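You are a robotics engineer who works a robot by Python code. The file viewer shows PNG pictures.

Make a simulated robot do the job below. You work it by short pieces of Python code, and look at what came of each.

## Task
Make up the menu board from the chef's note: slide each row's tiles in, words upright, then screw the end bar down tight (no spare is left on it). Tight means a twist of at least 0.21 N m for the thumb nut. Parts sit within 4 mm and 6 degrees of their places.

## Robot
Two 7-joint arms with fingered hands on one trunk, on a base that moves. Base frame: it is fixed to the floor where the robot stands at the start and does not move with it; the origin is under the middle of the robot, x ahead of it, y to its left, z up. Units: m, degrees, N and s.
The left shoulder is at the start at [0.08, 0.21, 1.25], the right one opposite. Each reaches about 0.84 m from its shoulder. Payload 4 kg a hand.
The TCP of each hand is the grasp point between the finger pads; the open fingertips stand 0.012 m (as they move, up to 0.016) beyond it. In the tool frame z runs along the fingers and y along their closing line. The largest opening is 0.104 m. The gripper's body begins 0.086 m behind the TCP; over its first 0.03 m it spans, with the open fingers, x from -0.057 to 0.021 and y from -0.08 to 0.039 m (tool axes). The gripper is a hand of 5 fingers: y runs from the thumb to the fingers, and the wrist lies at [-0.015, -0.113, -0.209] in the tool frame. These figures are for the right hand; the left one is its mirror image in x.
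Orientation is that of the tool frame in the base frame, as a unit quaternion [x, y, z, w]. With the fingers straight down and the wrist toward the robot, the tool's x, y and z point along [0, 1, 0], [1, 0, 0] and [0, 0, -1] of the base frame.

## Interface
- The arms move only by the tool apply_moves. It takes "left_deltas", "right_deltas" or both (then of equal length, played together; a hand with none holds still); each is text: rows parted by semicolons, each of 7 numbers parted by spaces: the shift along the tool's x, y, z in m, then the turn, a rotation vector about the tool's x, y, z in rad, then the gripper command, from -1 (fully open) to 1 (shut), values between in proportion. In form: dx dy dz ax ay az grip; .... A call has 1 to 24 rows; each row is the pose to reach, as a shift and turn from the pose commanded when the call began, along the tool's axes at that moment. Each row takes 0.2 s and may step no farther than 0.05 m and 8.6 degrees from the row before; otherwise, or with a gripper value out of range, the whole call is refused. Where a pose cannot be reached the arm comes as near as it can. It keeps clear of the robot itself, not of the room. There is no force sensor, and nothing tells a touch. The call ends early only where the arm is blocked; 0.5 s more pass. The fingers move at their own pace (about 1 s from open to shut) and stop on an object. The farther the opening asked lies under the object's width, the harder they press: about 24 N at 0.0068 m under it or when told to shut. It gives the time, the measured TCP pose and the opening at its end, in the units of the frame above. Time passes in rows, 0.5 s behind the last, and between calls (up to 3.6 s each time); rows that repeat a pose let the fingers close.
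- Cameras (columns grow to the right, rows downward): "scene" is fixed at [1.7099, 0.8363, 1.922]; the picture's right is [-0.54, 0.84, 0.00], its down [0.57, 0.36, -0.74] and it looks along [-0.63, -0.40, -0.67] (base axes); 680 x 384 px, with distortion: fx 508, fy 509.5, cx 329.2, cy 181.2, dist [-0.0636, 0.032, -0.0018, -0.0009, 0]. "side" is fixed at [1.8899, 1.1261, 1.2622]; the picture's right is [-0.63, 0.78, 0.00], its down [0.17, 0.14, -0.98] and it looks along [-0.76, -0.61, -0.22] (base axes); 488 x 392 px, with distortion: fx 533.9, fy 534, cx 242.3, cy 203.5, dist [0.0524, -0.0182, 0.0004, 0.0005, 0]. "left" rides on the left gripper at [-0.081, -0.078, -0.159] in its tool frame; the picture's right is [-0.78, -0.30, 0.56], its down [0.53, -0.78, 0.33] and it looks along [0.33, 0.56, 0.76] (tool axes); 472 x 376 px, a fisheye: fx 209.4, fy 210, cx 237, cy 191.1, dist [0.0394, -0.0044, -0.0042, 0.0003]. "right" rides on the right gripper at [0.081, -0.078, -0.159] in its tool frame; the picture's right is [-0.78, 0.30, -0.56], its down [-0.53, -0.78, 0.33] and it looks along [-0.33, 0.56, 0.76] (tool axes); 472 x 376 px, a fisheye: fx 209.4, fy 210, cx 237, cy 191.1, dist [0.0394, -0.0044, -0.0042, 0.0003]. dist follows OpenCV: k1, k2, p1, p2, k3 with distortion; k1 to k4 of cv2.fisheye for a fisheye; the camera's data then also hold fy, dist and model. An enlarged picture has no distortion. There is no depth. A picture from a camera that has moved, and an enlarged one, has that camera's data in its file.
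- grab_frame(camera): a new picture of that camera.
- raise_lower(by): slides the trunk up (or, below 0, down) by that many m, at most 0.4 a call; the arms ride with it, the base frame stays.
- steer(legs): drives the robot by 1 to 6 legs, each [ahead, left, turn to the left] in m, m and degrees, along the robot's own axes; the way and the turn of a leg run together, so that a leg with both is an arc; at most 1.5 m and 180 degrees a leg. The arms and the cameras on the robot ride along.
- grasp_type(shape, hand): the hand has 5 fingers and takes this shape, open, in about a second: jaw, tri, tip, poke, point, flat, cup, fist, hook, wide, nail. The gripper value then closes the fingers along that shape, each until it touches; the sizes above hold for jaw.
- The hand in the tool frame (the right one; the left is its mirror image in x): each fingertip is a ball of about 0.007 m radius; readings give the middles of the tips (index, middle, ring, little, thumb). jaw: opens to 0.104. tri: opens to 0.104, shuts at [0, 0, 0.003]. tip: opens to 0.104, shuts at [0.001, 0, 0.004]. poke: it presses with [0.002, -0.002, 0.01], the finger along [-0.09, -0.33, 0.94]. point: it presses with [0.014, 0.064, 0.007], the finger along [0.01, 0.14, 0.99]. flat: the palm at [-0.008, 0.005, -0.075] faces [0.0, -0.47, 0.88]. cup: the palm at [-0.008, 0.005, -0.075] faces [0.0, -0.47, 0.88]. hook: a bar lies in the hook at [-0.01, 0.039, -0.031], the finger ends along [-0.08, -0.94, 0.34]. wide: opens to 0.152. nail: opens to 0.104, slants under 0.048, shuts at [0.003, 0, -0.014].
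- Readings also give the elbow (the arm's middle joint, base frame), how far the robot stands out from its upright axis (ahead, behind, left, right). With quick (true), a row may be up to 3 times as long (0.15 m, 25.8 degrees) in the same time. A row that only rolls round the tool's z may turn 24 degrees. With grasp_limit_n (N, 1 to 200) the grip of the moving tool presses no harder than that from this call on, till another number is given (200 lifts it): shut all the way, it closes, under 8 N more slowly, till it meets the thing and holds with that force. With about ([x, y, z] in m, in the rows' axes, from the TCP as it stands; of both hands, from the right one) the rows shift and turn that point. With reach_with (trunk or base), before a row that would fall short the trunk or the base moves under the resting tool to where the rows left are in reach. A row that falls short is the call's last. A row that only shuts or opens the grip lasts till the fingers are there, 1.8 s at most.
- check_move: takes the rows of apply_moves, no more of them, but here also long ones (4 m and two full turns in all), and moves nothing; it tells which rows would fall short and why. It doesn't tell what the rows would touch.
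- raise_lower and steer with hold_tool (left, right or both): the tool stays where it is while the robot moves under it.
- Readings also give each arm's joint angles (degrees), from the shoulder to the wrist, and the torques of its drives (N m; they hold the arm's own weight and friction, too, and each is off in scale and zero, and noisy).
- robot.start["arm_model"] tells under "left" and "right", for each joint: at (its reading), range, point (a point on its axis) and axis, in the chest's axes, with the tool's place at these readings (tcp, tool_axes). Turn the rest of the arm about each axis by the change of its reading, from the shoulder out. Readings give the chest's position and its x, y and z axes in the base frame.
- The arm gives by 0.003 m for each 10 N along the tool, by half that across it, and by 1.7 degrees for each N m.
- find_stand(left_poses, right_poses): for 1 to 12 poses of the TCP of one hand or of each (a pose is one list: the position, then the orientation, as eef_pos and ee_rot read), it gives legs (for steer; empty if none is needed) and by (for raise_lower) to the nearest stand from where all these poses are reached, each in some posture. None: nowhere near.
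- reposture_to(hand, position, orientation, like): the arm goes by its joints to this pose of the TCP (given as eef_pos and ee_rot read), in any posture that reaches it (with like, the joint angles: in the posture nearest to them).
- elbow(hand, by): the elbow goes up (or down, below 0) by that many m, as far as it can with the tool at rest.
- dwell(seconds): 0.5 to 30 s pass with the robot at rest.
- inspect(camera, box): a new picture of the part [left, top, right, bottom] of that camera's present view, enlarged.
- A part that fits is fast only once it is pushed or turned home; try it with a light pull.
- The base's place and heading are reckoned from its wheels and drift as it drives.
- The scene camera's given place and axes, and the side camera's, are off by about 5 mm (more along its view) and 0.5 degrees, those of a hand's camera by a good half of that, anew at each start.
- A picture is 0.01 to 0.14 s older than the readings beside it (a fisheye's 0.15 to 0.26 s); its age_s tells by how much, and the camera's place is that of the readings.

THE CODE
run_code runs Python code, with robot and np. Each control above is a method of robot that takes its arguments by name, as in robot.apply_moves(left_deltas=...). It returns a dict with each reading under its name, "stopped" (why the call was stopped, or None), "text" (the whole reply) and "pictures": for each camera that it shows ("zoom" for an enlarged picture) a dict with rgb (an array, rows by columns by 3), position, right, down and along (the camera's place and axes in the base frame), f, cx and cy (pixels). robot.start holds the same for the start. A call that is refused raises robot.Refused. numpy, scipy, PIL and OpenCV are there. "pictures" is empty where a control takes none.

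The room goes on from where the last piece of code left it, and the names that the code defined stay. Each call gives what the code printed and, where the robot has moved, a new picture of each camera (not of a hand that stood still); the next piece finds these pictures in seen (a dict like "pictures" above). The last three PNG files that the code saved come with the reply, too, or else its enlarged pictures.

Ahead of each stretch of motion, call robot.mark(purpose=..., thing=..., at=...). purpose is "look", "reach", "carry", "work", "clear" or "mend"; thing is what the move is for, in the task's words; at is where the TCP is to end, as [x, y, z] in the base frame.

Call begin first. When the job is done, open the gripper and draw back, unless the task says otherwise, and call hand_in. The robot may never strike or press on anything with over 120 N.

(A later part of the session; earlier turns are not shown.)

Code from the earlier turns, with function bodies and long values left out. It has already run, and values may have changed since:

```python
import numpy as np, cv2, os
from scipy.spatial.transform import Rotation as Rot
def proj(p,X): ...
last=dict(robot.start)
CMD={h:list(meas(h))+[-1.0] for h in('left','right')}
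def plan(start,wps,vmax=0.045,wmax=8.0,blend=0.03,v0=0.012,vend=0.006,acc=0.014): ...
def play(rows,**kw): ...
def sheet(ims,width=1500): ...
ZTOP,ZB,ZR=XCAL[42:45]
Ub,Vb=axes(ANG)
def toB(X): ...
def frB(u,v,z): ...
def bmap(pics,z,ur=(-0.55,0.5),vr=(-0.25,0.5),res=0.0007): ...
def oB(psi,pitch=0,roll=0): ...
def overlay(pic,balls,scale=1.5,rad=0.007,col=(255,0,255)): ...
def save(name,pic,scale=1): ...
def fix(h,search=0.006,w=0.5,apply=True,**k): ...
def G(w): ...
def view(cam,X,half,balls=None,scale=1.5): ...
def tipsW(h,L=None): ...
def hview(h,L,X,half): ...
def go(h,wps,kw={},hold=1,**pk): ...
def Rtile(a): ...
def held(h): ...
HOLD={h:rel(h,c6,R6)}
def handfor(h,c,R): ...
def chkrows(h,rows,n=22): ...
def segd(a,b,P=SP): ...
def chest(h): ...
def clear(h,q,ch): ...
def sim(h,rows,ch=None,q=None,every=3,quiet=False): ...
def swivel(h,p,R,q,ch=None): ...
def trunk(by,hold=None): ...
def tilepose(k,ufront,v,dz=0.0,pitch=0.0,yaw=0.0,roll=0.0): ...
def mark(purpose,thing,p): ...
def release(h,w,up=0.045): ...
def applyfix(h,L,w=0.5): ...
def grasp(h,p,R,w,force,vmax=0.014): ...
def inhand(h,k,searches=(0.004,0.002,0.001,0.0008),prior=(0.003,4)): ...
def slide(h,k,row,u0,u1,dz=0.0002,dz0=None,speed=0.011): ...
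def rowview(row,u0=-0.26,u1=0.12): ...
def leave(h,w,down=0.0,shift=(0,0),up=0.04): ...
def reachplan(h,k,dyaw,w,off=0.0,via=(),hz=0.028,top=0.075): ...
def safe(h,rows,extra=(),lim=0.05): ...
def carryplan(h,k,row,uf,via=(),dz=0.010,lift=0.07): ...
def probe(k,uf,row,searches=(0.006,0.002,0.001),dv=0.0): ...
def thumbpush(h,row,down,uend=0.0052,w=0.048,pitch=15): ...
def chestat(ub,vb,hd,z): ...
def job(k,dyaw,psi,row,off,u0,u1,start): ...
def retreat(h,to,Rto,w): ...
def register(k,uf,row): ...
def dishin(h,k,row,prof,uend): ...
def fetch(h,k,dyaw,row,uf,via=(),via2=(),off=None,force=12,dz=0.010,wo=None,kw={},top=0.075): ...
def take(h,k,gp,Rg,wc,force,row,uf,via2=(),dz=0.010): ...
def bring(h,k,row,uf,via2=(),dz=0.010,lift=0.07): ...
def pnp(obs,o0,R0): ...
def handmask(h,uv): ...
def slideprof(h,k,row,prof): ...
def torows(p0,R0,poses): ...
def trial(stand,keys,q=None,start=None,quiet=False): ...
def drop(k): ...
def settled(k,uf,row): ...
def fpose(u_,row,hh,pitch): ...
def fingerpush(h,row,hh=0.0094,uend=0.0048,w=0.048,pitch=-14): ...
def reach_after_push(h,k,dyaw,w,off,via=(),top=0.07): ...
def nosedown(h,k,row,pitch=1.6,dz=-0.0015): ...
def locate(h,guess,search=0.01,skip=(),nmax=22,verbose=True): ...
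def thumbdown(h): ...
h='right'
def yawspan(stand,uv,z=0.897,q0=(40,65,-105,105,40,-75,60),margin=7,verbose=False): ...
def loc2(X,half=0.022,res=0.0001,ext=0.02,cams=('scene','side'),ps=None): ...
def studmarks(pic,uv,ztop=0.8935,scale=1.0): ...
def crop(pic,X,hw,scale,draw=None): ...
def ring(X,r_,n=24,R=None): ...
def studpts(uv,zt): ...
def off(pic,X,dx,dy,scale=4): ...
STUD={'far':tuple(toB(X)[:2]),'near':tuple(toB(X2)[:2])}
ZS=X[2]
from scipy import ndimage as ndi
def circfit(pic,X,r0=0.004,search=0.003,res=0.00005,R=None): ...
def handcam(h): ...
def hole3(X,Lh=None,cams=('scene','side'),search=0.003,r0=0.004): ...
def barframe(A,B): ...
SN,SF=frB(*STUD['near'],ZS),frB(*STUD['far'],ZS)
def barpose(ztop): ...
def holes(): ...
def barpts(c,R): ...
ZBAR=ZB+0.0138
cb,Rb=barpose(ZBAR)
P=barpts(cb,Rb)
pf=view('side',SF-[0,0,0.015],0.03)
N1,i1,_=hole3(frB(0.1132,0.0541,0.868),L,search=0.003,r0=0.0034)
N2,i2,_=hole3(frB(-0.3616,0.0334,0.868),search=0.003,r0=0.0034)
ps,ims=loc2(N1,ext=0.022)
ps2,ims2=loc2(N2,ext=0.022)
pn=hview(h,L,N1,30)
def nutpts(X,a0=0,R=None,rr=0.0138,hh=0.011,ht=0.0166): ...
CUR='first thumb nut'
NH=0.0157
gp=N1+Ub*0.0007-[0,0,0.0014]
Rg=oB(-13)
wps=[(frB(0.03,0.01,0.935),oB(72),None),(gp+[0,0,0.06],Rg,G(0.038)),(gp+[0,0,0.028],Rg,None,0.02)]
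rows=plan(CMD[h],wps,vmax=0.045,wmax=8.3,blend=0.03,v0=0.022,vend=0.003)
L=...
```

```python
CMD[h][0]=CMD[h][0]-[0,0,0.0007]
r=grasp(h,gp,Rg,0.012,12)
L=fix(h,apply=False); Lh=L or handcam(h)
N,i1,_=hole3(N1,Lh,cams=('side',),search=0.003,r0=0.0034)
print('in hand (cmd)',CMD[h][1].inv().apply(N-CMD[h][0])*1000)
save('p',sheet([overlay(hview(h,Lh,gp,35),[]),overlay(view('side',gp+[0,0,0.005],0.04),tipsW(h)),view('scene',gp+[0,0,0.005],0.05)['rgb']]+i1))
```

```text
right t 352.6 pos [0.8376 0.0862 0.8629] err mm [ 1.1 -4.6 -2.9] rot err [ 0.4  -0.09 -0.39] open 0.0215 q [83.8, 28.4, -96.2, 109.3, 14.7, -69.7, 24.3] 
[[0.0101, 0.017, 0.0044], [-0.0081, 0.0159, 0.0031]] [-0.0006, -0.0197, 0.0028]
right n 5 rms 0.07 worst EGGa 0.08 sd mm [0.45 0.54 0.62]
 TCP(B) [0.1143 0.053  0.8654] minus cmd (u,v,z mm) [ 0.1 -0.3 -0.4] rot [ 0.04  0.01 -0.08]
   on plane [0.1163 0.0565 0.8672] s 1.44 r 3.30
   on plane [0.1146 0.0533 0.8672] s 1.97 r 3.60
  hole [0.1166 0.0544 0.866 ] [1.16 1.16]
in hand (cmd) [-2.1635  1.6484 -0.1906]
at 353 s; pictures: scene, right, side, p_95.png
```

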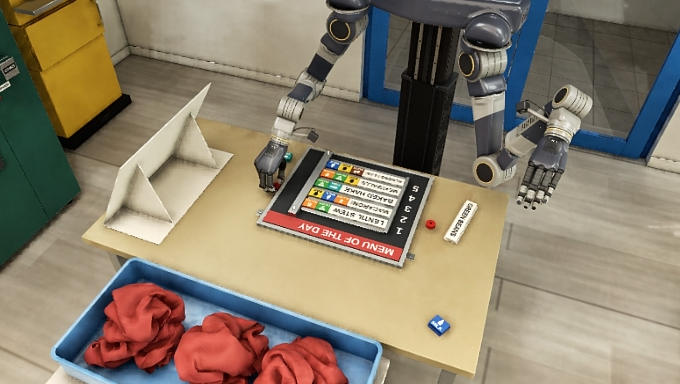

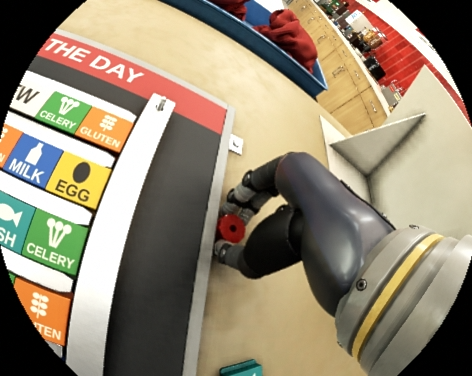

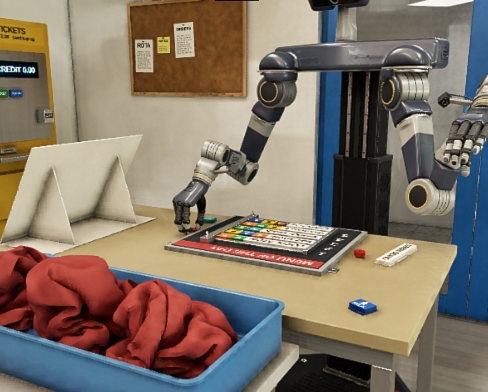

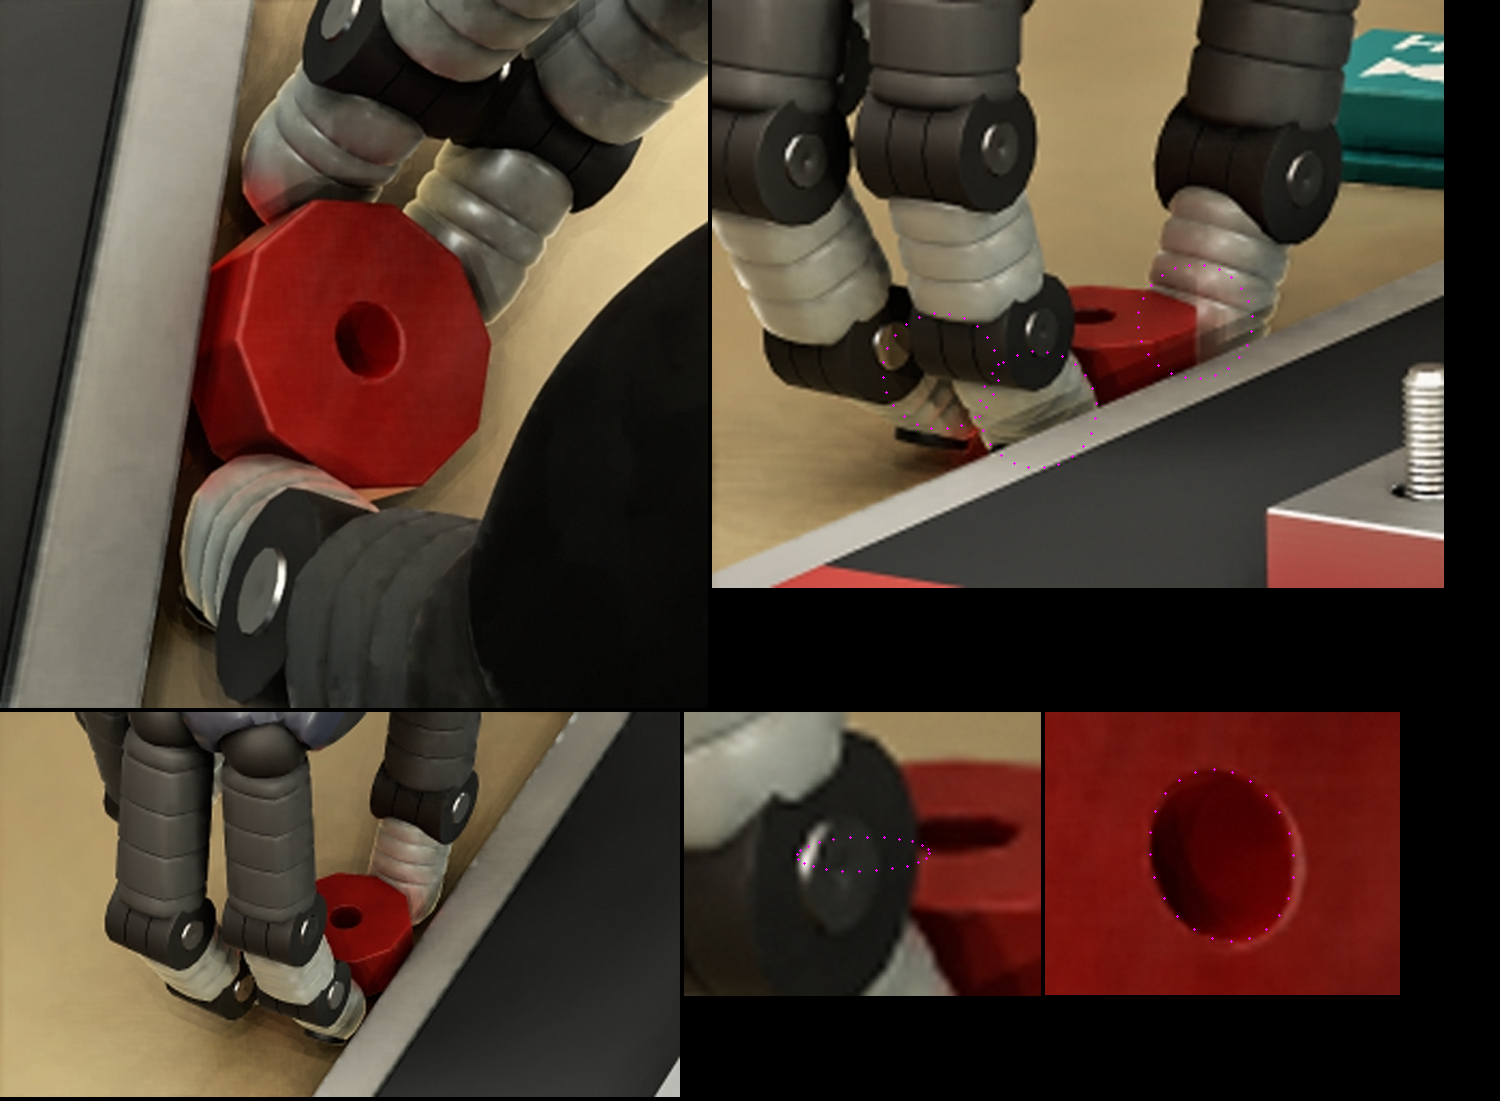

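```python
Nh=frB(0.1146,0.0533,0.8672); HOLD[h]=(L['Rt'].inv().apply(Nh-L['p']),L['Rt'].inv()); print(HOLD[h][0]*1000)
def nutpose(S,ztop,psi):
    R=oB(psi); return np.r_[S[:2],ztop]-R.apply(HOLD[h][0]),R
for ps0,ps1 in [(120,-110),(150,-110),(170,-120),(110,-100)]:
    p0,R0=nutpose(SF,ZS+NH+0.005,ps0)
    wps=[(CMD[h][0]+[0,0,0.07],None,None),((CMD[h][0]+p0)/2+[0,0,0.05],oB((ps0-13)/2),None),(p0+[0,0,0.025],R0,None),(p0,R0,None)]
    rows=plan(CMD[h],wps,vmax=0.045,wmax=8.3)
    st=[nutpose(SF,ZS+NH-0.002,x_)+(0,) for x_ in np.linspace(ps0,ps1,12)]
    idx=np.linspace(0,len(rows)-1,10).round().astype(int)
    print(ps0,ps1,robot.check_move(right_deltas=torows(CMD[h][0],CMD[h][1],[rows[i] for i in idx]+st))['text'][:400].replace('\n',' | '))
    st2=[nutpose(SF,ZS+NH-0.002,x_)+(0,) for x_ in np.linspace(ps0,ps1,40)]
    o=sim(h,rows+st2,quiet=True)
    for x_,oo in list(zip(np.linspace(ps0,ps1,40),o[len(rows):]))[::6]+[(ps1,o[-1])]: print('   %4d'%x_,oo[3],'clear %.2f'%oo[0],oo[1].round(2),oo[2].round())
```

```text
[-0.2554  0.4068 -1.7885]
120 -110 every row is in reach | right fingertips at the last pose, as now bent (base frame): [[0.906, 0.18, 0.899], [0.887, 0.183, 0.9], [0.875, 0.208, 0.963], [0.864, 0.211, 0.97], [0.902, 0.216, 0.9]]
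    120 True clear 0.12 [ 0.18 -0.09  1.13] [  21.   68.  -73.   46.   98.  -98. -108.]
     84 True clear 0.10 [ 0.22 -0.15  1.09] [ 36.  60. -73.  66.  92. -80. -73.]
     49 True clear 0.12 [ 0.24 -0.2   1.07] [ 47.  54. -79.  85.  71. -64. -31.]
     13 True clear 0.16 [ 0.22 -0.22  1.04] [ 48.  47. -81.  98.  37. -66.  18.]
    -21 True clear 0.20 [ 0.18 -0.19  1.02] [ 36.  41. -76.  99.  10. -86.  57.]
    -56 True clear 0.21 [ 0.13 -0.14  1.02] [  17.   43.  -66.   88.    2. -108.   88.]
    -92 True clear 0.16 [ 0.14 -0.06  1.14] [  10.   70.  -90.   70.   48. -112.  139.]
   -110 True clear 0.18 [ 0.12 -0.04  1.17] [   6.   75.  -94.   59.   63. -112.  153.]
150 -110 every row is in reach | right fingertips at the last pose, as now bent (base frame): [[0.906, 0.18, 0.899], [0.887, 0.183, 0.9], [0.875, 0.208, 0.963], [0.864, 0.211, 0.97], [0.902, 0.216, 0.9]]
    150 True clear 0.17 [ 0.13 -0.05  1.15] [   9.   73.  -78.   31.   96. -109. -137.]
    110 True clear 0.11 [ 0.2  -0.1   1.12] [ 25.  66. -73.  51.  98. -92. -98.]
     70 True clear 0.11 [ 0.23 -0.17  1.08] [ 41.  58. -76.  75.  86. -72. -57.]
     30 True clear 0.14 [ 0.23 -0.21  1.06] [ 50.  52. -82.  93.  54. -61.  -3.]
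    -10 True clear 0.18 [ 0.19 -0.2   1.03] [ 41.  43. -80. 100.  18. -79.  46.]
    -50 True clear 0.20 [ 0.14 -0.15  1.02] [  21.   43.  -69.   91.    3. -104.   83.]
    -90 True clear 0.16 [ 0.14 -0.06  1.14] [  11.   69.  -90.   71.   46. -112.  137.]
   -110 True clear 0.18 [ 0.12 -0.04  1.17] [   6.   75.  -94.   59.   63. -112.  153.]
170 -120 every row is in reach | right fingertips at the last pose, as now bent (base frame): [[0.903, 0.179, 0.899], [0.885, 0.185, 0.9], [0.877, 0.212, 0.963], [0.867, 0.216, 0.97], [0.905, 0.215, 0.9]]
    170 True clear 0.20 [ 0.11 -0.03  1.19] [   3.   78.  -98.   27.  106. -110. -155.]
    125 True clear 0.12 [ 0.19 -0.07  1.17] [  20.   75.  -91.   42.  114.  -94. -115.]
     80 True clear 0.08 [ 0.25 -0.14  1.16] [ 39.  72. -93.  69. 109. -65. -71.]
     36 True clear 0.10 [ 0.28 -0.17  1.2 ] [  47.   79. -107.   91.   78.  -37.    1.]
     -8 True clear 0.09 [ 0.26 -0.15  1.15] [  41.   70. -102.  100.   33.  -66.   70.]
    -53 True clear 0.12 [ 0.19 -0.1   1.11] [  24.   63.  -92.   90.   28. -100.  106.]
    -97 True clear 0.17 [ 0.14 -0.05  1.15] [   9.   72.  -92.   66.   53. -112.  144.]
   -120 True clear 0.19 [ 0.11 -0.03  1.18] [   4.   76.  -96.   53.   70. -112.  159.]
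110 -100 every row is in reach | right fingertips at the last pose, as now bent (base frame): [[0.909, 0.181, 0.899], [0.89, 0.181, 0.9], [0.873, 0.204, 0.963], [0.862, 0.205, 0.97], [0.898, 0.216, 0.9]]
    110 True clear 0.11 [ 0.2  -0.1   1.12] [ 25.  66. -73.  51.  97. -93. -98.]
     77 True clear 0.11 [ 0.23 -0.16  1.09] [ 38.  59. -74.  70.  89. -76. -65.]
     45 True clear 0.13 [ 0.23 -0.2   1.06] [ 48.  53. -79.  87.  68. -63. -26.]
     13 True clear 0.17 [ 0.21 -0.22  1.04] [ 48.  46. -81.  98.  36. -67.  19.]
    -19 True clear 0.20 [ 0.18 -0.19  1.02] [ 37.  41. -76.  99.  11. -85.  54.]
    -51 True clear 0.21 [ 0.14 -0.15  1.02] [  20.   42.  -67.   90.    2. -105.   84.]
    -83 True clear 0.15 [ 0.15 -0.07  1.13] [  13.   66.  -87.   74.   39. -112.  130.]
   -100 True clear 0.17 [ 0.13 -0.05  1.16] [   8.   72.  -92.   65.   55. -112.  145.]
at 353 s; pictures: scene, side
```

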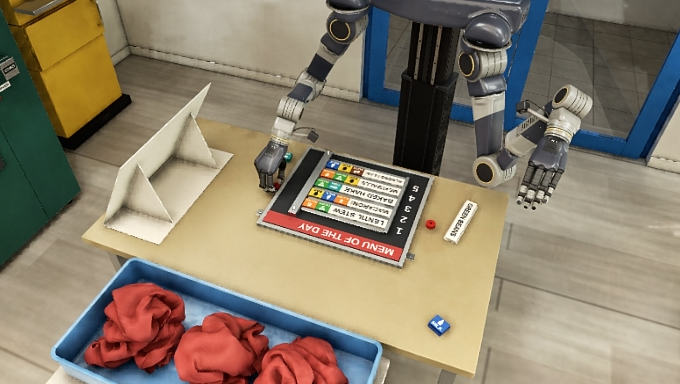

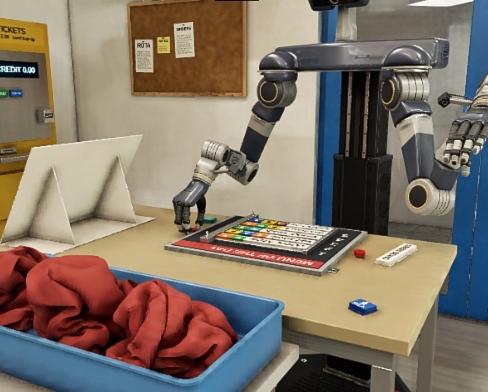

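```python
PS0=120
ph,Rh=nutpose(SF,ZS+NH+0.005,PS0); p0=CMD[h][0]
wps=[(p0+Ub*0.002+[0,0,0.016],None,None),(p0+[0,0,0.065],oB(0),None),(ph+[0,0,0.022],Rh,None),(ph,Rh,None,0.012)]
rows=plan(CMD[h],wps,vmax=0.045,wmax=8.3,blend=0.03,v0=0.008,vend=0.003)
print(np.array([np.r_[toB(p_)] for p_,_,_ in rows])[::2].round(3))
if safe(h,rows,lim=0.035) or True:
    mark('carry',CUR,ph); r=play({h:rows+[rows[-1]]*3}); L=fix(h); Lh=L or handcam(h)
    Nt=CMD[h][0]+CMD[h][1].apply(HOLD[h][0]); print(toB(Nt))
    N,i1,_=hole3(Nt,Lh,cams=('side',),search=0.003,r0=0.0034)
    save('p',sheet([overlay(hview(h,Lh,Nt,35),[]),overlay(view('side',Nt-[0,0,0.01],0.035),[]),view('scene',Nt,0.05)['rgb']]+i1))
```

```text
[[0.116 0.053 0.88 ]
 [0.114 0.054 0.924]
 [0.101 0.063 0.931]
 [0.088 0.074 0.932]
 [0.075 0.085 0.932]
 [0.062 0.096 0.933]
 [0.048 0.106 0.933]
 [0.035 0.117 0.934]
 [0.022 0.127 0.934]
 [0.015 0.133 0.931]
 [0.015 0.133 0.912]]
21 rows; every row is in reach ; clear 0.087 elbow min z 0.99 end [ 0.19 -0.09  1.13] [  21.   69.  -74.   46.   99.  -98. -107.] True
right t 357.5 pos [0.8975 0.1962 0.909 ] err mm [ 1.4 -6.6 -3.4] rot err [-0.04  0.11 -0.3 ] open 0.0206 q [21.7, 67.7, -72.4, 47.2, 97.3, -98.1, -106.4] 
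right n 18 rms 0.13 worst MEAT_r 0.23 sd mm [0.33 0.24 0.45]
 TCP(B) [0.0159 0.1325 0.9123] minus cmd (u,v,z mm) [ 0.7 -0.3 -0.1] rot [ 0.07 -0.06  0.03]
[0.0155 0.1326 0.9141]
   on plane [0.0185 0.1293 0.9141] s 0.93 r 3.40
   on plane [0.0156 0.1326 0.9141] s 2.50 r 3.60
  hole [0.0164 0.1324 0.9151] [0.11 0.11]
at 358 s; pictures: scene, right, side, p_96.png
```

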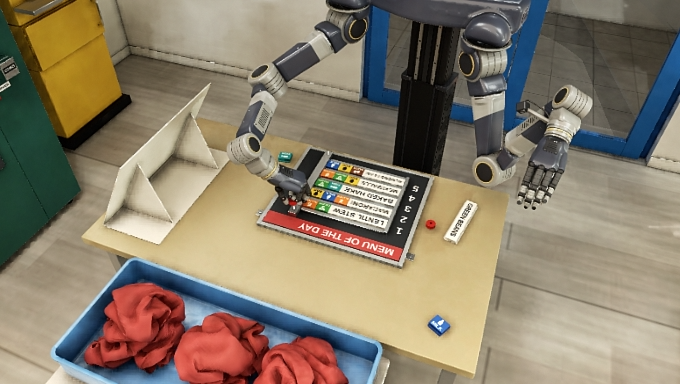

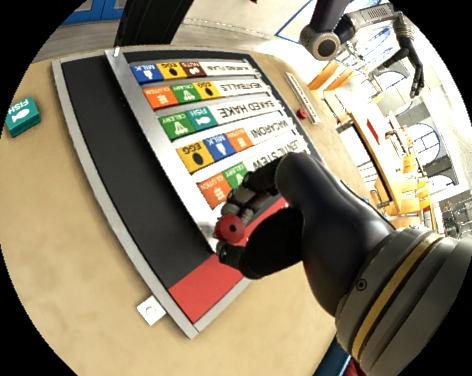

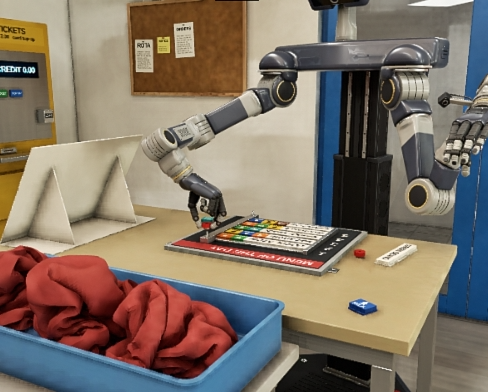

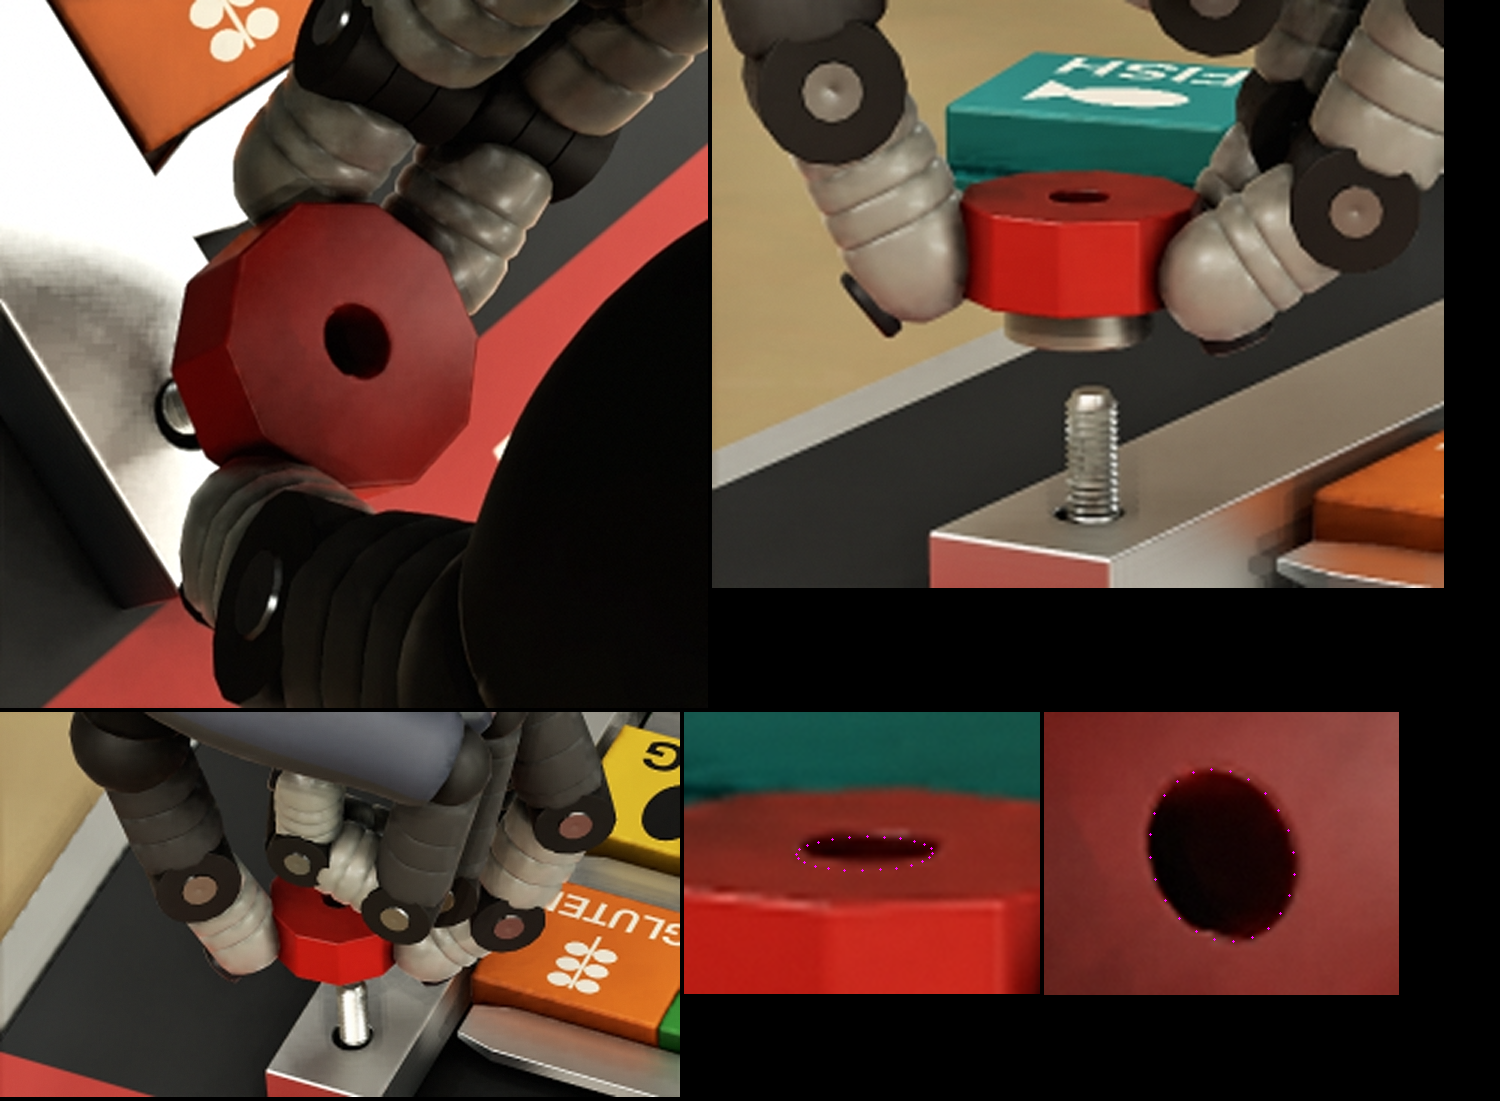

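```python
from scipy.optimize import least_squares
NR,NHH,NRC=0.0138,0.0105,0.0085
def nutmodel(c,R,cam,collar=True):
    V=[NR*np.array([np.cos(np.radians(36*i)),np.sin(np.radians(36*i)),0]) for i in range(11)]; o=R.inv().apply(cam-c); P=[];Tn=[]
    vis=[np.dot((V[i]+V[i+1]),o-(V[i]+V[i+1])/2)>0.08*np.linalg.norm(V[i]+V[i+1])*np.linalg.norm(o) for i in range(10)]; dn=np.array([0,0,-NHH])
    for i in range(10):
        e=V[i+1]-V[i]
        for t in(0.2,0.4,0.6,0.8):
            P.append(V[i]+e*t); Tn.append(e)
            if vis[i]: P.append(V[i]+e*t+dn); Tn.append(e)
            if vis[i] or vis[i-1]: P.append(V[i]+dn*t); Tn.append(dn)
    for a in np.radians(np.arange(0,360,24)): P.append(0.0034*np.array([np.cos(a),np.sin(a),0])); Tn.append(np.array([-np.sin(a),np.cos(a),0]))
    if collar and o[2]/np.linalg.norm(o)<0.4:
        a0=np.arctan2(o[1],o[0])
        for a in a0+np.radians(np.arange(-70,71,14)): P.append(np.array([NRC*np.cos(a),NRC*np.sin(a),-NH])); Tn.append(np.array([-np.sin(a),np.cos(a),0]))
        for a in a0+np.radians([-90,90]):
            for z_ in(-0.0135,-0.0143,-0.015): P.append(np.array([NRC*np.cos(a),NRC*np.sin(a),z_])); Tn.append(dn)
    Tn=np.array(Tn); return np.array(P),Tn/np.linalg.norm(Tn,axis=1)[:,None]
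def prep(p_):
    im=np.log(p_['rgb'].astype(np.float32)+12); im=cv2.GaussianBlur(im,(0,0),1.0); f=p_['rgb'].astype(np.float32)+5
    return im,cv2.GaussianBlur(((f[...,0]/(f[...,1]+f[...,2])*2)>1.9).astype(np.float32),(0,0),1.0)
def edgeobs(p_,pr,c,R,search,collar):
    P,Tn=nutmodel(c,R,p_['position'],collar); W=c+R.apply(P); uv=proj(p_,W); t=proj(p_,W+R.apply(Tn)*2e-4)-uv; t/=np.linalg.norm(t,axis=1)[:,None]; n=np.c_[-t[:,1],t[:,0]]
    ppm=p_['f']/np.linalg.norm(c-p_['position']); s=np.arange(-search*ppm-1,search*ppm+1.01,0.5); out=[]
    for i in range(len(P)):
        xy=uv[i]+s[:,None,None]*n[i]+np.array([-2,-1,0,1,2])[None,:,None]*t[i]*max(1,ppm*0.00025)
        pf=np.stack([ndi.map_coordinates(pr[0][...,j],[xy[...,1],xy[...,0]],order=1,mode='nearest').mean(1) for j in range(3)],1)
        red=ndi.map_coordinates(pr[1],[xy[...,1],xy[...,0]],order=1,mode='nearest').mean(1)
        g_=np.linalg.norm(np.gradient(pf,axis=0),axis=1)*(ndi.maximum_filter1d(red,9)>0.5 if P[i,2]>-NHH-1e-4 else 1); gw=g_*np.exp(-0.5*(s/(search*ppm+1))**2); j=gw.argmax()
        if g_[j]>0.012 and 0<j<len(s)-1: out.append((P[i],uv[i]+s[j]*n[i],n[i],ppm))
    return out
def fitnut(ps,c,R,searches=(0.0015,0.001,0.0006,0.0004,0.0003),fixtilt=False,collar=True,quiet=False,prior=None):
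    prs=[prep(p_) for p_ in ps]
    for se in searches:
        ob=[edgeobs(p_,pr,c,R,se,collar) for p_,pr in zip(ps,prs)]; ob=[[np.array([o_[j] for o_ in o]) for j in range(4)] for o in ob]
        def res(x):
            Rn=Rot.from_rotvec(x[3:]*0.1)*R; cn=c+x[:3]*1e-3
            e=[(((proj(p_,cn+Rn.apply(o[0]))-o[1])*o[2]).sum(1)/o[3]*1000) for p_,o in zip(ps,ob) if len(o[0])]
            return np.concatenate(e+[x[:3]*0.05,x[3:]*np.array([30,30,0.05] if fixtilt else [0.05]*3)])
        s=least_squares(res,np.zeros(6),loss='cauchy',f_scale=max(0.08,se*250)); c=c+s.x[:3]*1e-3; R=Rot.from_rotvec(s.x[3:]*0.1)*R
    e=np.abs(res(s.x)[:-6]); ax=R.apply([0,0,1]); x_=R.apply([1,0,0])
    if not quiet: print(' nut top',toB(c),'axis lean (u,v deg)',np.degrees([ax@Ub,ax@Vb]).round(1),'vertex at %.1f'%(np.degrees(np.arctan2(x_@Vb,x_@Ub))%36),'bottom',toB(c-ax*NH),'inl %d/%d'%((e<0.15).sum(),len(e)))
    return c,R,(e<0.15).sum()
def Rnut(a): return Rot.from_euler('z',np.degrees(np.arctan2(Ub[1],Ub[0]))+a,degrees=True)
def shownut(ps,c,R,size=240):
    out=[]
    for p_ in ps:
        P,_=nutmodel(c,R,p_['position']); hw=int(0.022*p_['f']/np.linalg.norm(c-p_['position'])); out.append(crop(p_,c-[0,0,0.008],(hw,hw),size/hw,c+R.apply(P)))
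    return out
def nutpics(X,Lh=None,cams=('side','scene')): return [view(c_,X-[0,0,0.008],0.028 if c_=='side' else 0.042) for c_ in cams]+([hview(h,Lh,X-[0,0,0.004],30)] if Lh else [])
ps=nutpics(Nt,Lh)
cn,Rn,_=fitnut(ps,N,Rnut(89+133))
save('p',sheet(shownut(ps,cn,Rn)))
```

```text
nut top [0.0164 0.1323 0.9154] axis lean (u,v deg) [-0.  -1.1] vertex at 6.0 bottom [0.0164 0.1326 0.8997] inl 176/236
at 358 s; pictures: p_97.png
```

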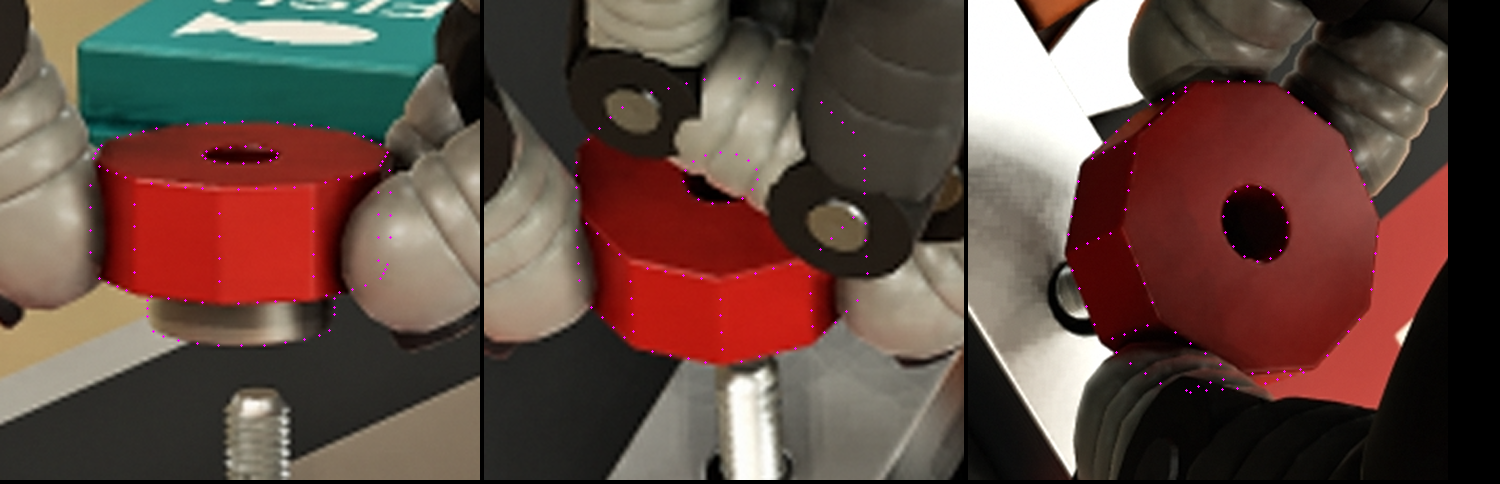

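```python
def nutgo(c,R,S,zb,level=0.0):
    # hand pose that puts the nut's bottom centre over S at height zb
    ax=R.apply([0,0,1]); b=c-ax*NH; p,Rh,g=CMD[h]; dR=Rot.from_rotvec(np.cross(ax,[0,0,1])*level)
    return np.r_[S[:2],zb]+dR.apply(p-b),dR*Rh
def measnut(c,R,hand=True,**kw):
    global L,Lh
    L=fix(h,apply=False) if hand else None; ps=nutpics(c,L)
    c2,R2,n=fitnut(ps,c,R,**kw); save('p',sheet(shownut(ps,c2,R2))); return c2,R2
p1,R1_=nutgo(cn,Rn,SF,ZS+0.0003,level=0.5); d=p1-CMD[h][0]
mark('work','screw the first thumb nut on',p1-[0,0,0.014])
r=go(h,[(CMD[h][0]+[d[0],d[1],-0.002],R1_,None),(p1,R1_,None)],hold=1,vmax=0.003,v0=0.003,vend=0.002,acc=0.002,blend=0.001)
cn,Rn=measnut(cn+d,Rn)
```

```text
right t 358.5 pos [0.8982 0.1981 0.904 ] err mm [ 2.2 -5.7 -2.4] rot err [ 0.23  0.13 -0.31] open 0.0206 q [20.8, 67.3, -72.2, 45.3, 97.2, -98.2, -107.3] 
right n 18 rms 0.13 worst GLUc 0.22 sd mm [0.33 0.25 0.45]
 TCP(B) [0.0146 0.1327 0.907 ] minus cmd (u,v,z mm) [ 0.3 -0.3  0.6] rot [-0.11  0.22 -0.01]
 nut top [0.0146 0.1327 0.9092] axis lean (u,v deg) [ 0.4 -1.3] vertex at 5.0 bottom [0.0145 0.133  0.8935] inl 146/228
at 359 s; pictures: scene, right, side, p_98.png
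```

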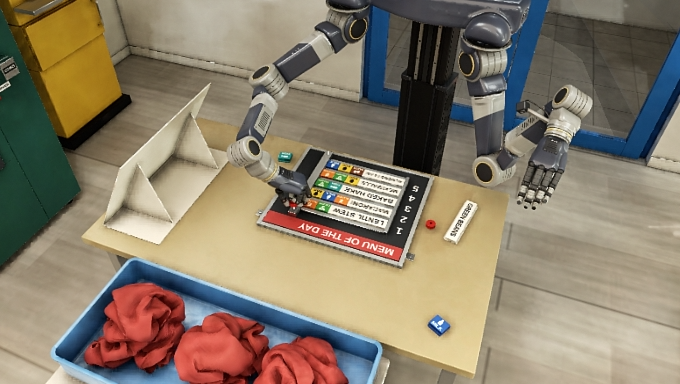

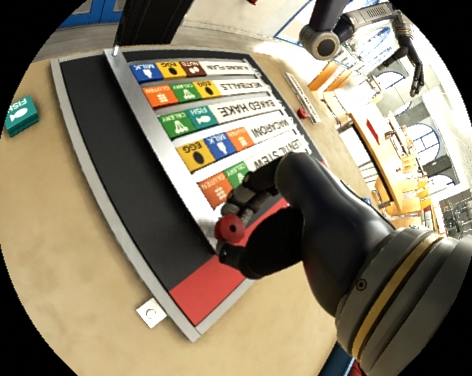

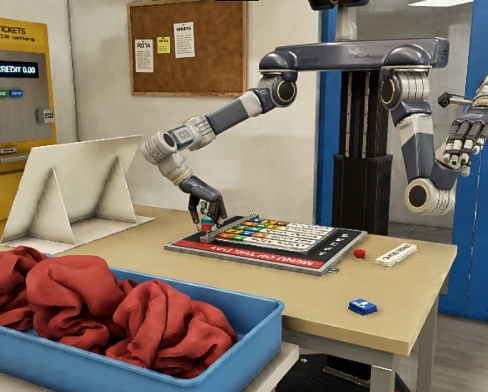

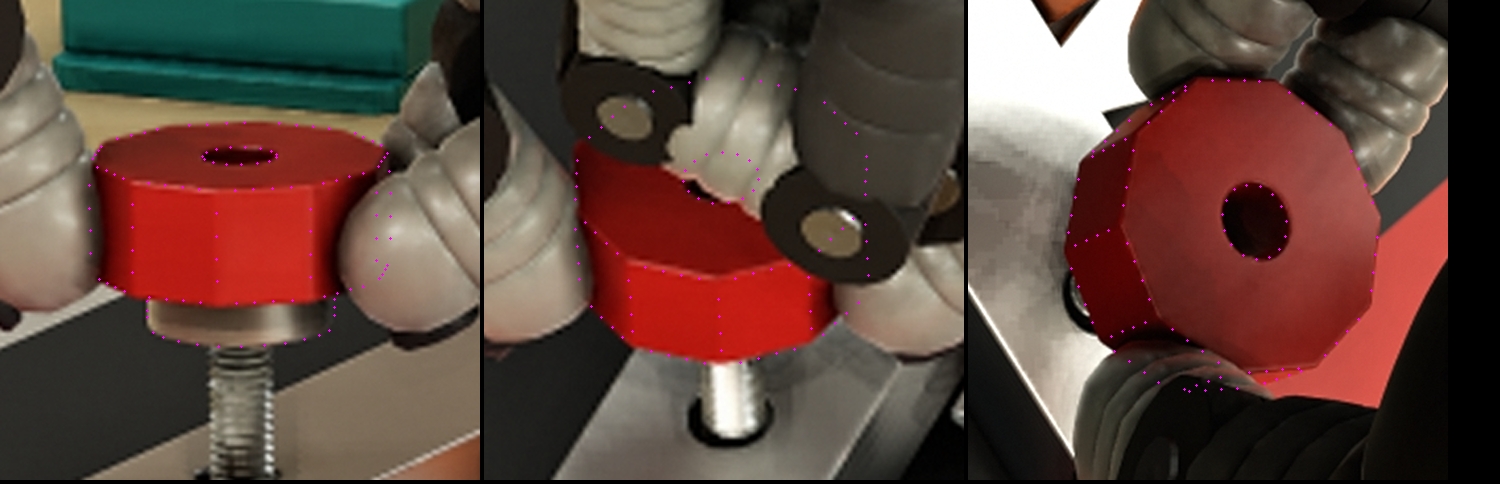

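```python
p,R,g=CMD[h]; print(last['right_joint torques'])
r=go(h,[(p-[0,0,0.004],R,None)],hold=1,vmax=0.0015,v0=0.0015,vend=0.0015)
print(r['right_joint torques'],r['right_fingertips'])
cn,Rn=measnut(cn-[0,0,0.003],Rn,searches=(0.002,0.0015,0.001,0.0006,0.0004,0.0003))
```

```text
[-0.06, 14.58, 3.69, 3.14, 0.86, -0.07, 0.07]
right t 359.4 pos [0.8982 0.1979 0.9008] err mm [ 2.2 -5.9 -1.6] rot err [ 0.12  0.09 -0.31] open 0.0197 q [20.5, 67.0, -72.3, 44.8, 97.0, -97.9, -107.7] 
[-0.32, 14.4, 3.8, 3.18, 0.84, -0.08, 0.12] [[0.008, 0.0159, 0.0043], [-0.0088, 0.0155, 0.0041], [-0.0256, -0.0047, -0.0643], [-0.0369, -0.0057, -0.0702], [-0.0002, -0.0191, 0.0032]]
right n 18 rms 0.14 worst MEAT_r 0.23 sd mm [0.33 0.24 0.44]
 TCP(B) [0.0143 0.1329 0.9037] minus cmd (u,v,z mm) [ 0.  -0.1  1.3] rot [-0.1   0.21 -0.03]
 nut top [0.0142 0.133  0.9053] axis lean (u,v deg) [ 0.4 -2. ] vertex at 1.4 bottom [0.0141 0.1336 0.8896] inl 139/226
at 359 s; pictures: scene, right, side, p_99.png
```

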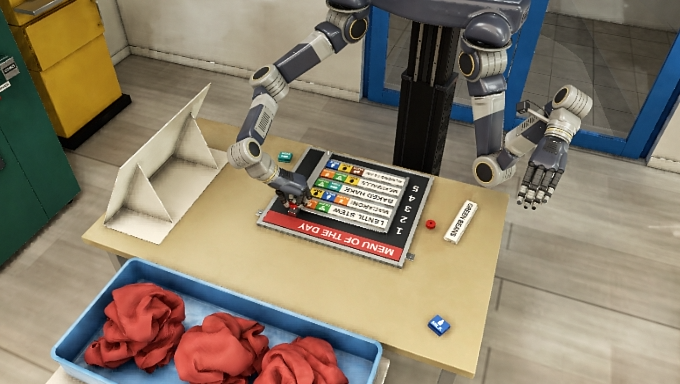

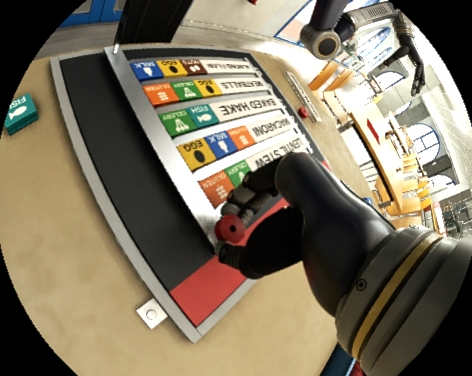

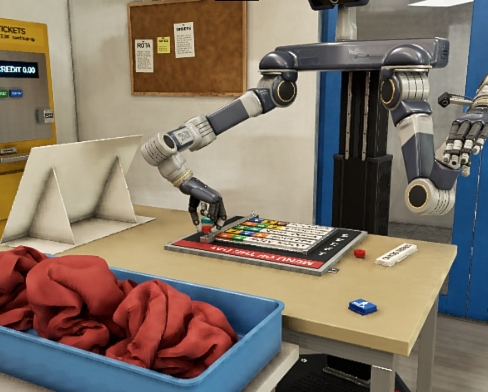

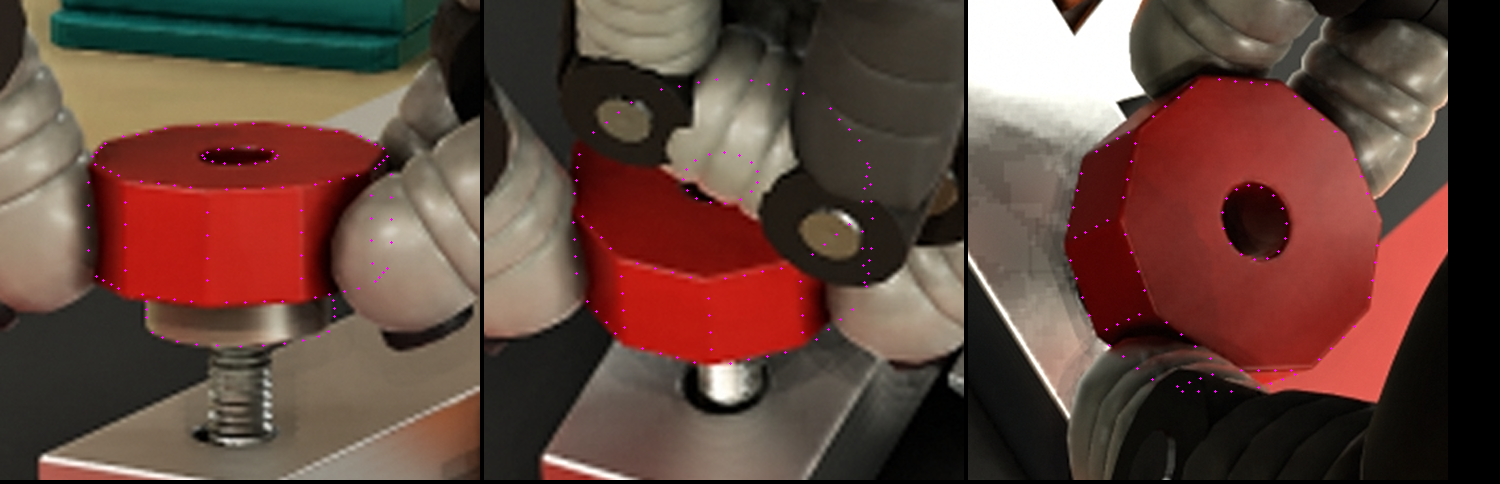

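```python
p,R,g=CMD[h]
r=go(h,[(p-[0,0,0.0035]+Ub*0.0002-Vb*0.0002,R,None)],hold=1,vmax=0.0015,v0=0.0015,vend=0.0015)
print(r['right_joint torques'],r['right_fingertips'])
cn,Rn=measnut(cn-[0,0,0.002],Rn,searches=(0.002,0.0015,0.001,0.0006,0.0004,0.0003))
```

```text
right t 360.5 pos [0.8985 0.1991 0.8977] err mm [ 2.6 -4.5 -1.2] rot err [ 0.12  0.09 -0.31] open 0.0197 q [20.8, 67.8, -74.4, 44.7, 99.0, -97.0, -107.9] 
[0.09, 15.08, 4.02, 3.26, 0.88, -0.21, 0.11] [[0.008, 0.0159, 0.0043], [-0.0084, 0.0161, 0.0044], [-0.0256, -0.0047, -0.0643], [-0.0369, -0.0057, -0.0702], [-0.0002, -0.0191, 0.0032]]
right n 18 rms 0.14 worst MEAT_r 0.23 sd mm [0.33 0.24 0.43]
 TCP(B) [0.0144 0.1325 0.8987] minus cmd (u,v,z mm) [ 0.  -0.3 -0.2] rot [-0.09  0.23  0.03]
 nut top [0.0148 0.1324 0.901 ] axis lean (u,v deg) [ 0.9 -0.8] vertex at 1.7 bottom [0.0146 0.1326 0.8853] inl 130/223
at 361 s; pictures: scene, right, side, p_100.png
```

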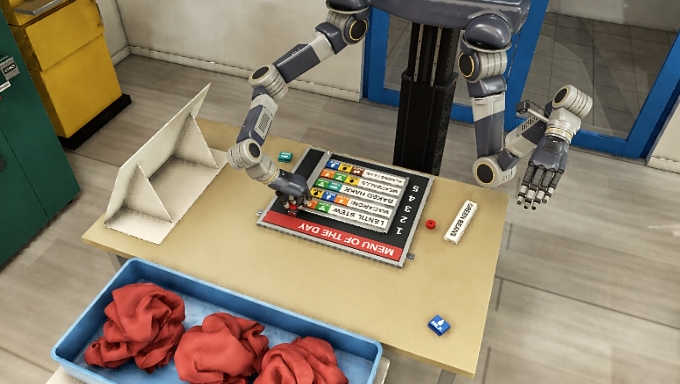

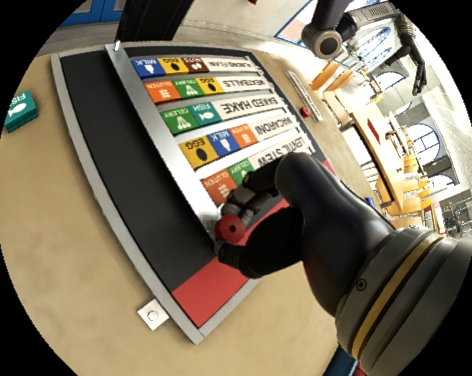

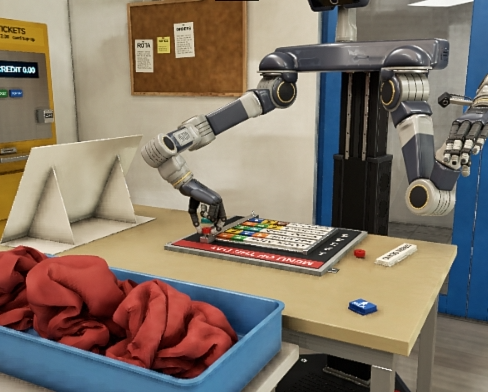

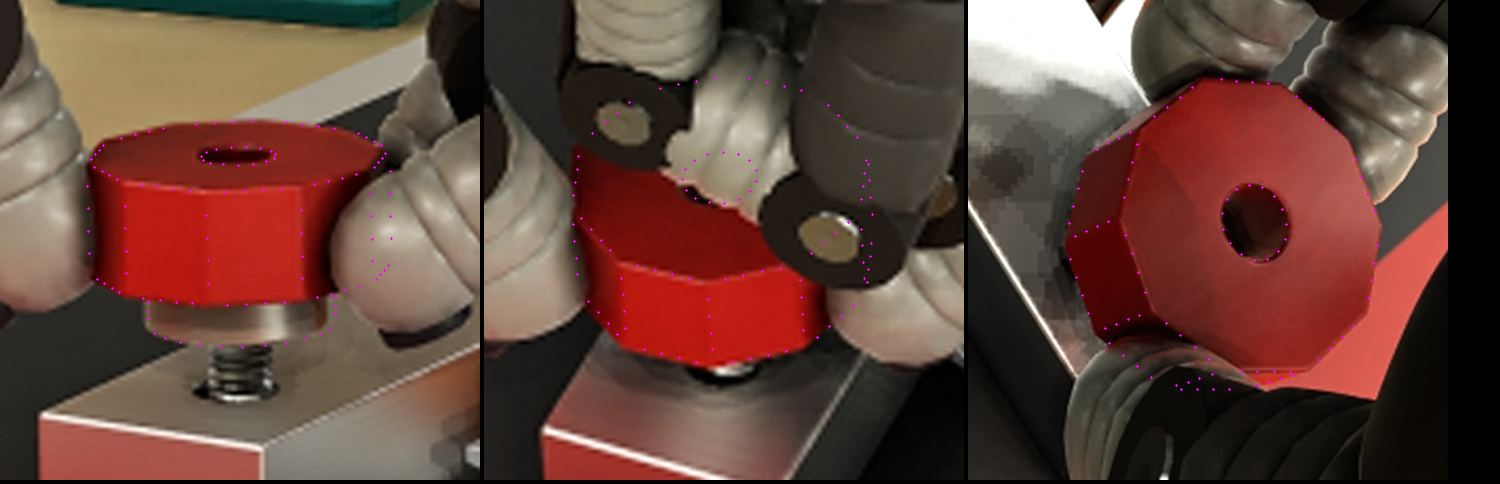

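```python
p,R,g=CMD[h]
r=go(h,[(p-[0,0,0.004],R,None)],hold=1,vmax=0.0015,v0=0.0015,vend=0.0015)
print(r['right_joint torques'],r['right_fingertips'])
cn,Rn=measnut(cn-[0,0,0.002],Rn,searches=(0.002,0.0015,0.001,0.0006,0.0004,0.0003))
```

```text
right t 361.4 pos [0.8978 0.1985 0.8943] err mm [ 1.9 -5.1 -0.6] rot err [ 0.23  0.13 -0.31] open 0.02 q [20.5, 67.5, -74.3, 44.0, 98.8, -96.9, -108.5] 
[-0.44, 14.38, 3.12, 2.37, 0.48, 0.21, 0.04] [[0.008, 0.0159, 0.0043], [-0.0084, 0.0161, 0.0044], [-0.0256, -0.0047, -0.0643], [-0.0369, -0.0057, -0.0702], [-0.0002, -0.0191, 0.0032]]
right n 18 rms 0.13 worst MEAT_r 0.22 sd mm [0.32 0.24 0.43]
 TCP(B) [0.0145 0.1331 0.8964] minus cmd (u,v,z mm) [0.  0.3 1.5] rot [-0.1   0.25  0.01]
 nut top [0.0145 0.1331 0.899 ] axis lean (u,v deg) [-0.1  1.1] vertex at 4.0 bottom [0.0145 0.1329 0.8833] inl 160/228
at 361 s; pictures: scene, side, p_101.png
```

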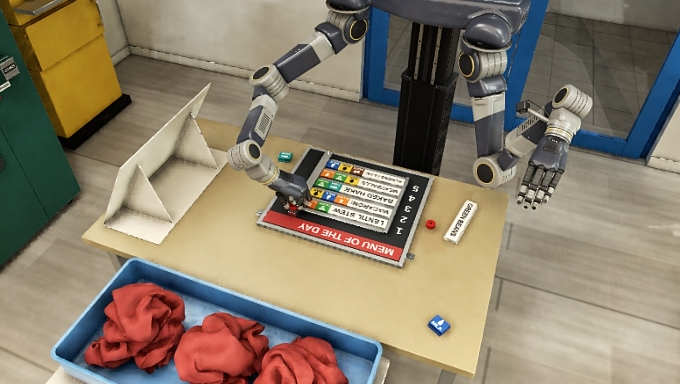

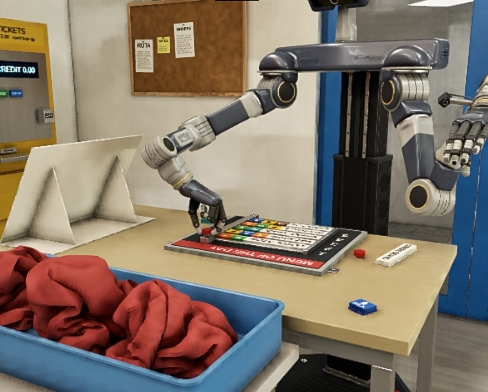

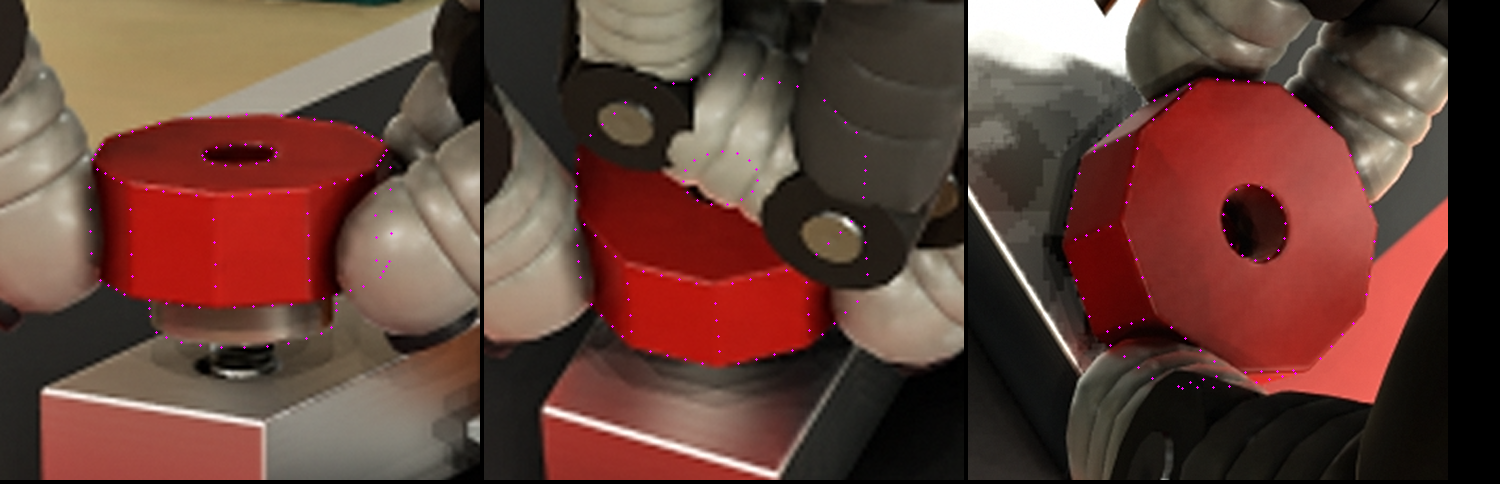

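```python
def psinow():
    y=CMD[h][1].apply([0,1,0]); return np.degrees(np.arctan2(-y@Ub,y@Vb))
def rollrows(psi1,p1=None,step=18,g=None,start=None):
    p0,R0,g0_=start or CMD[h]; y=R0.apply([0,1,0]); psi0=np.degrees(np.arctan2(-y@Ub,y@Vb)); p1=p0 if p1 is None else p1; g=g0_ if g is None else g
    D=psi1-psi0; n=int(np.ceil(abs(D)/step))+1; w=np.ones(n); w[0]=w[-1]=0.5; t=np.cumsum(w)/w.sum()
    return [(p0+(p1-p0)*t_,oB(psi0+D*t_),g) for t_ in t]
print(psinow(),(CMD[h][1]*oB(psinow()).inv()).as_rotvec(degrees=True))
p,R,g=CMD[h]; ps_=psinow(); first=(p,oB(ps_-4),g)
rows=[first]+rollrows(ps_-108,p-[0,0,0.0003],step=12,start=first)
r=play({h:rows+[rows[-1]]})
print(r['right_joint torques'],r['right_fingertips'])
cn,Rn=measnut(cn,Rot.from_euler('z',-108,degrees=True)*Rn)
```

```text
120.01214323602761 [-0.1084  0.5224  0.0011]
right t 364.0 pos [0.8982 0.1985 0.8941] err mm [ 2.3 -5.1 -0.5] rot err [ 0.7  -0.19 -0.63] open 0.0203 q [48.7, 44.9, -81.7, 97.5, 33.7, -65.3, 20.0] 
[-0.01, 8.46, 3.64, 4.08, -0.27, 0.76, 0.08] [[0.008, 0.0159, 0.0043], [-0.0084, 0.0161, 0.0044], [-0.0256, -0.0047, -0.0643], [-0.0369, -0.0057, -0.0702], [-0.0016, -0.0194, 0.0015]]
right n 12 rms 0.10 worst GLUb 0.17 sd mm [0.44 0.32 0.27]
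 TCP(B) [0.0145 0.1335 0.8959] minus cmd (u,v,z mm) [0.1 0.8 1.3] rot [0.07 0.33 1.2 ]
 nut top [0.0147 0.133  0.8988] axis lean (u,v deg) [ 0.1 -0.2] vertex at 10.1 bottom [0.0147 0.1331 0.8831] inl 109/147
at 364 s; pictures: scene, right, side, p_102.png
```

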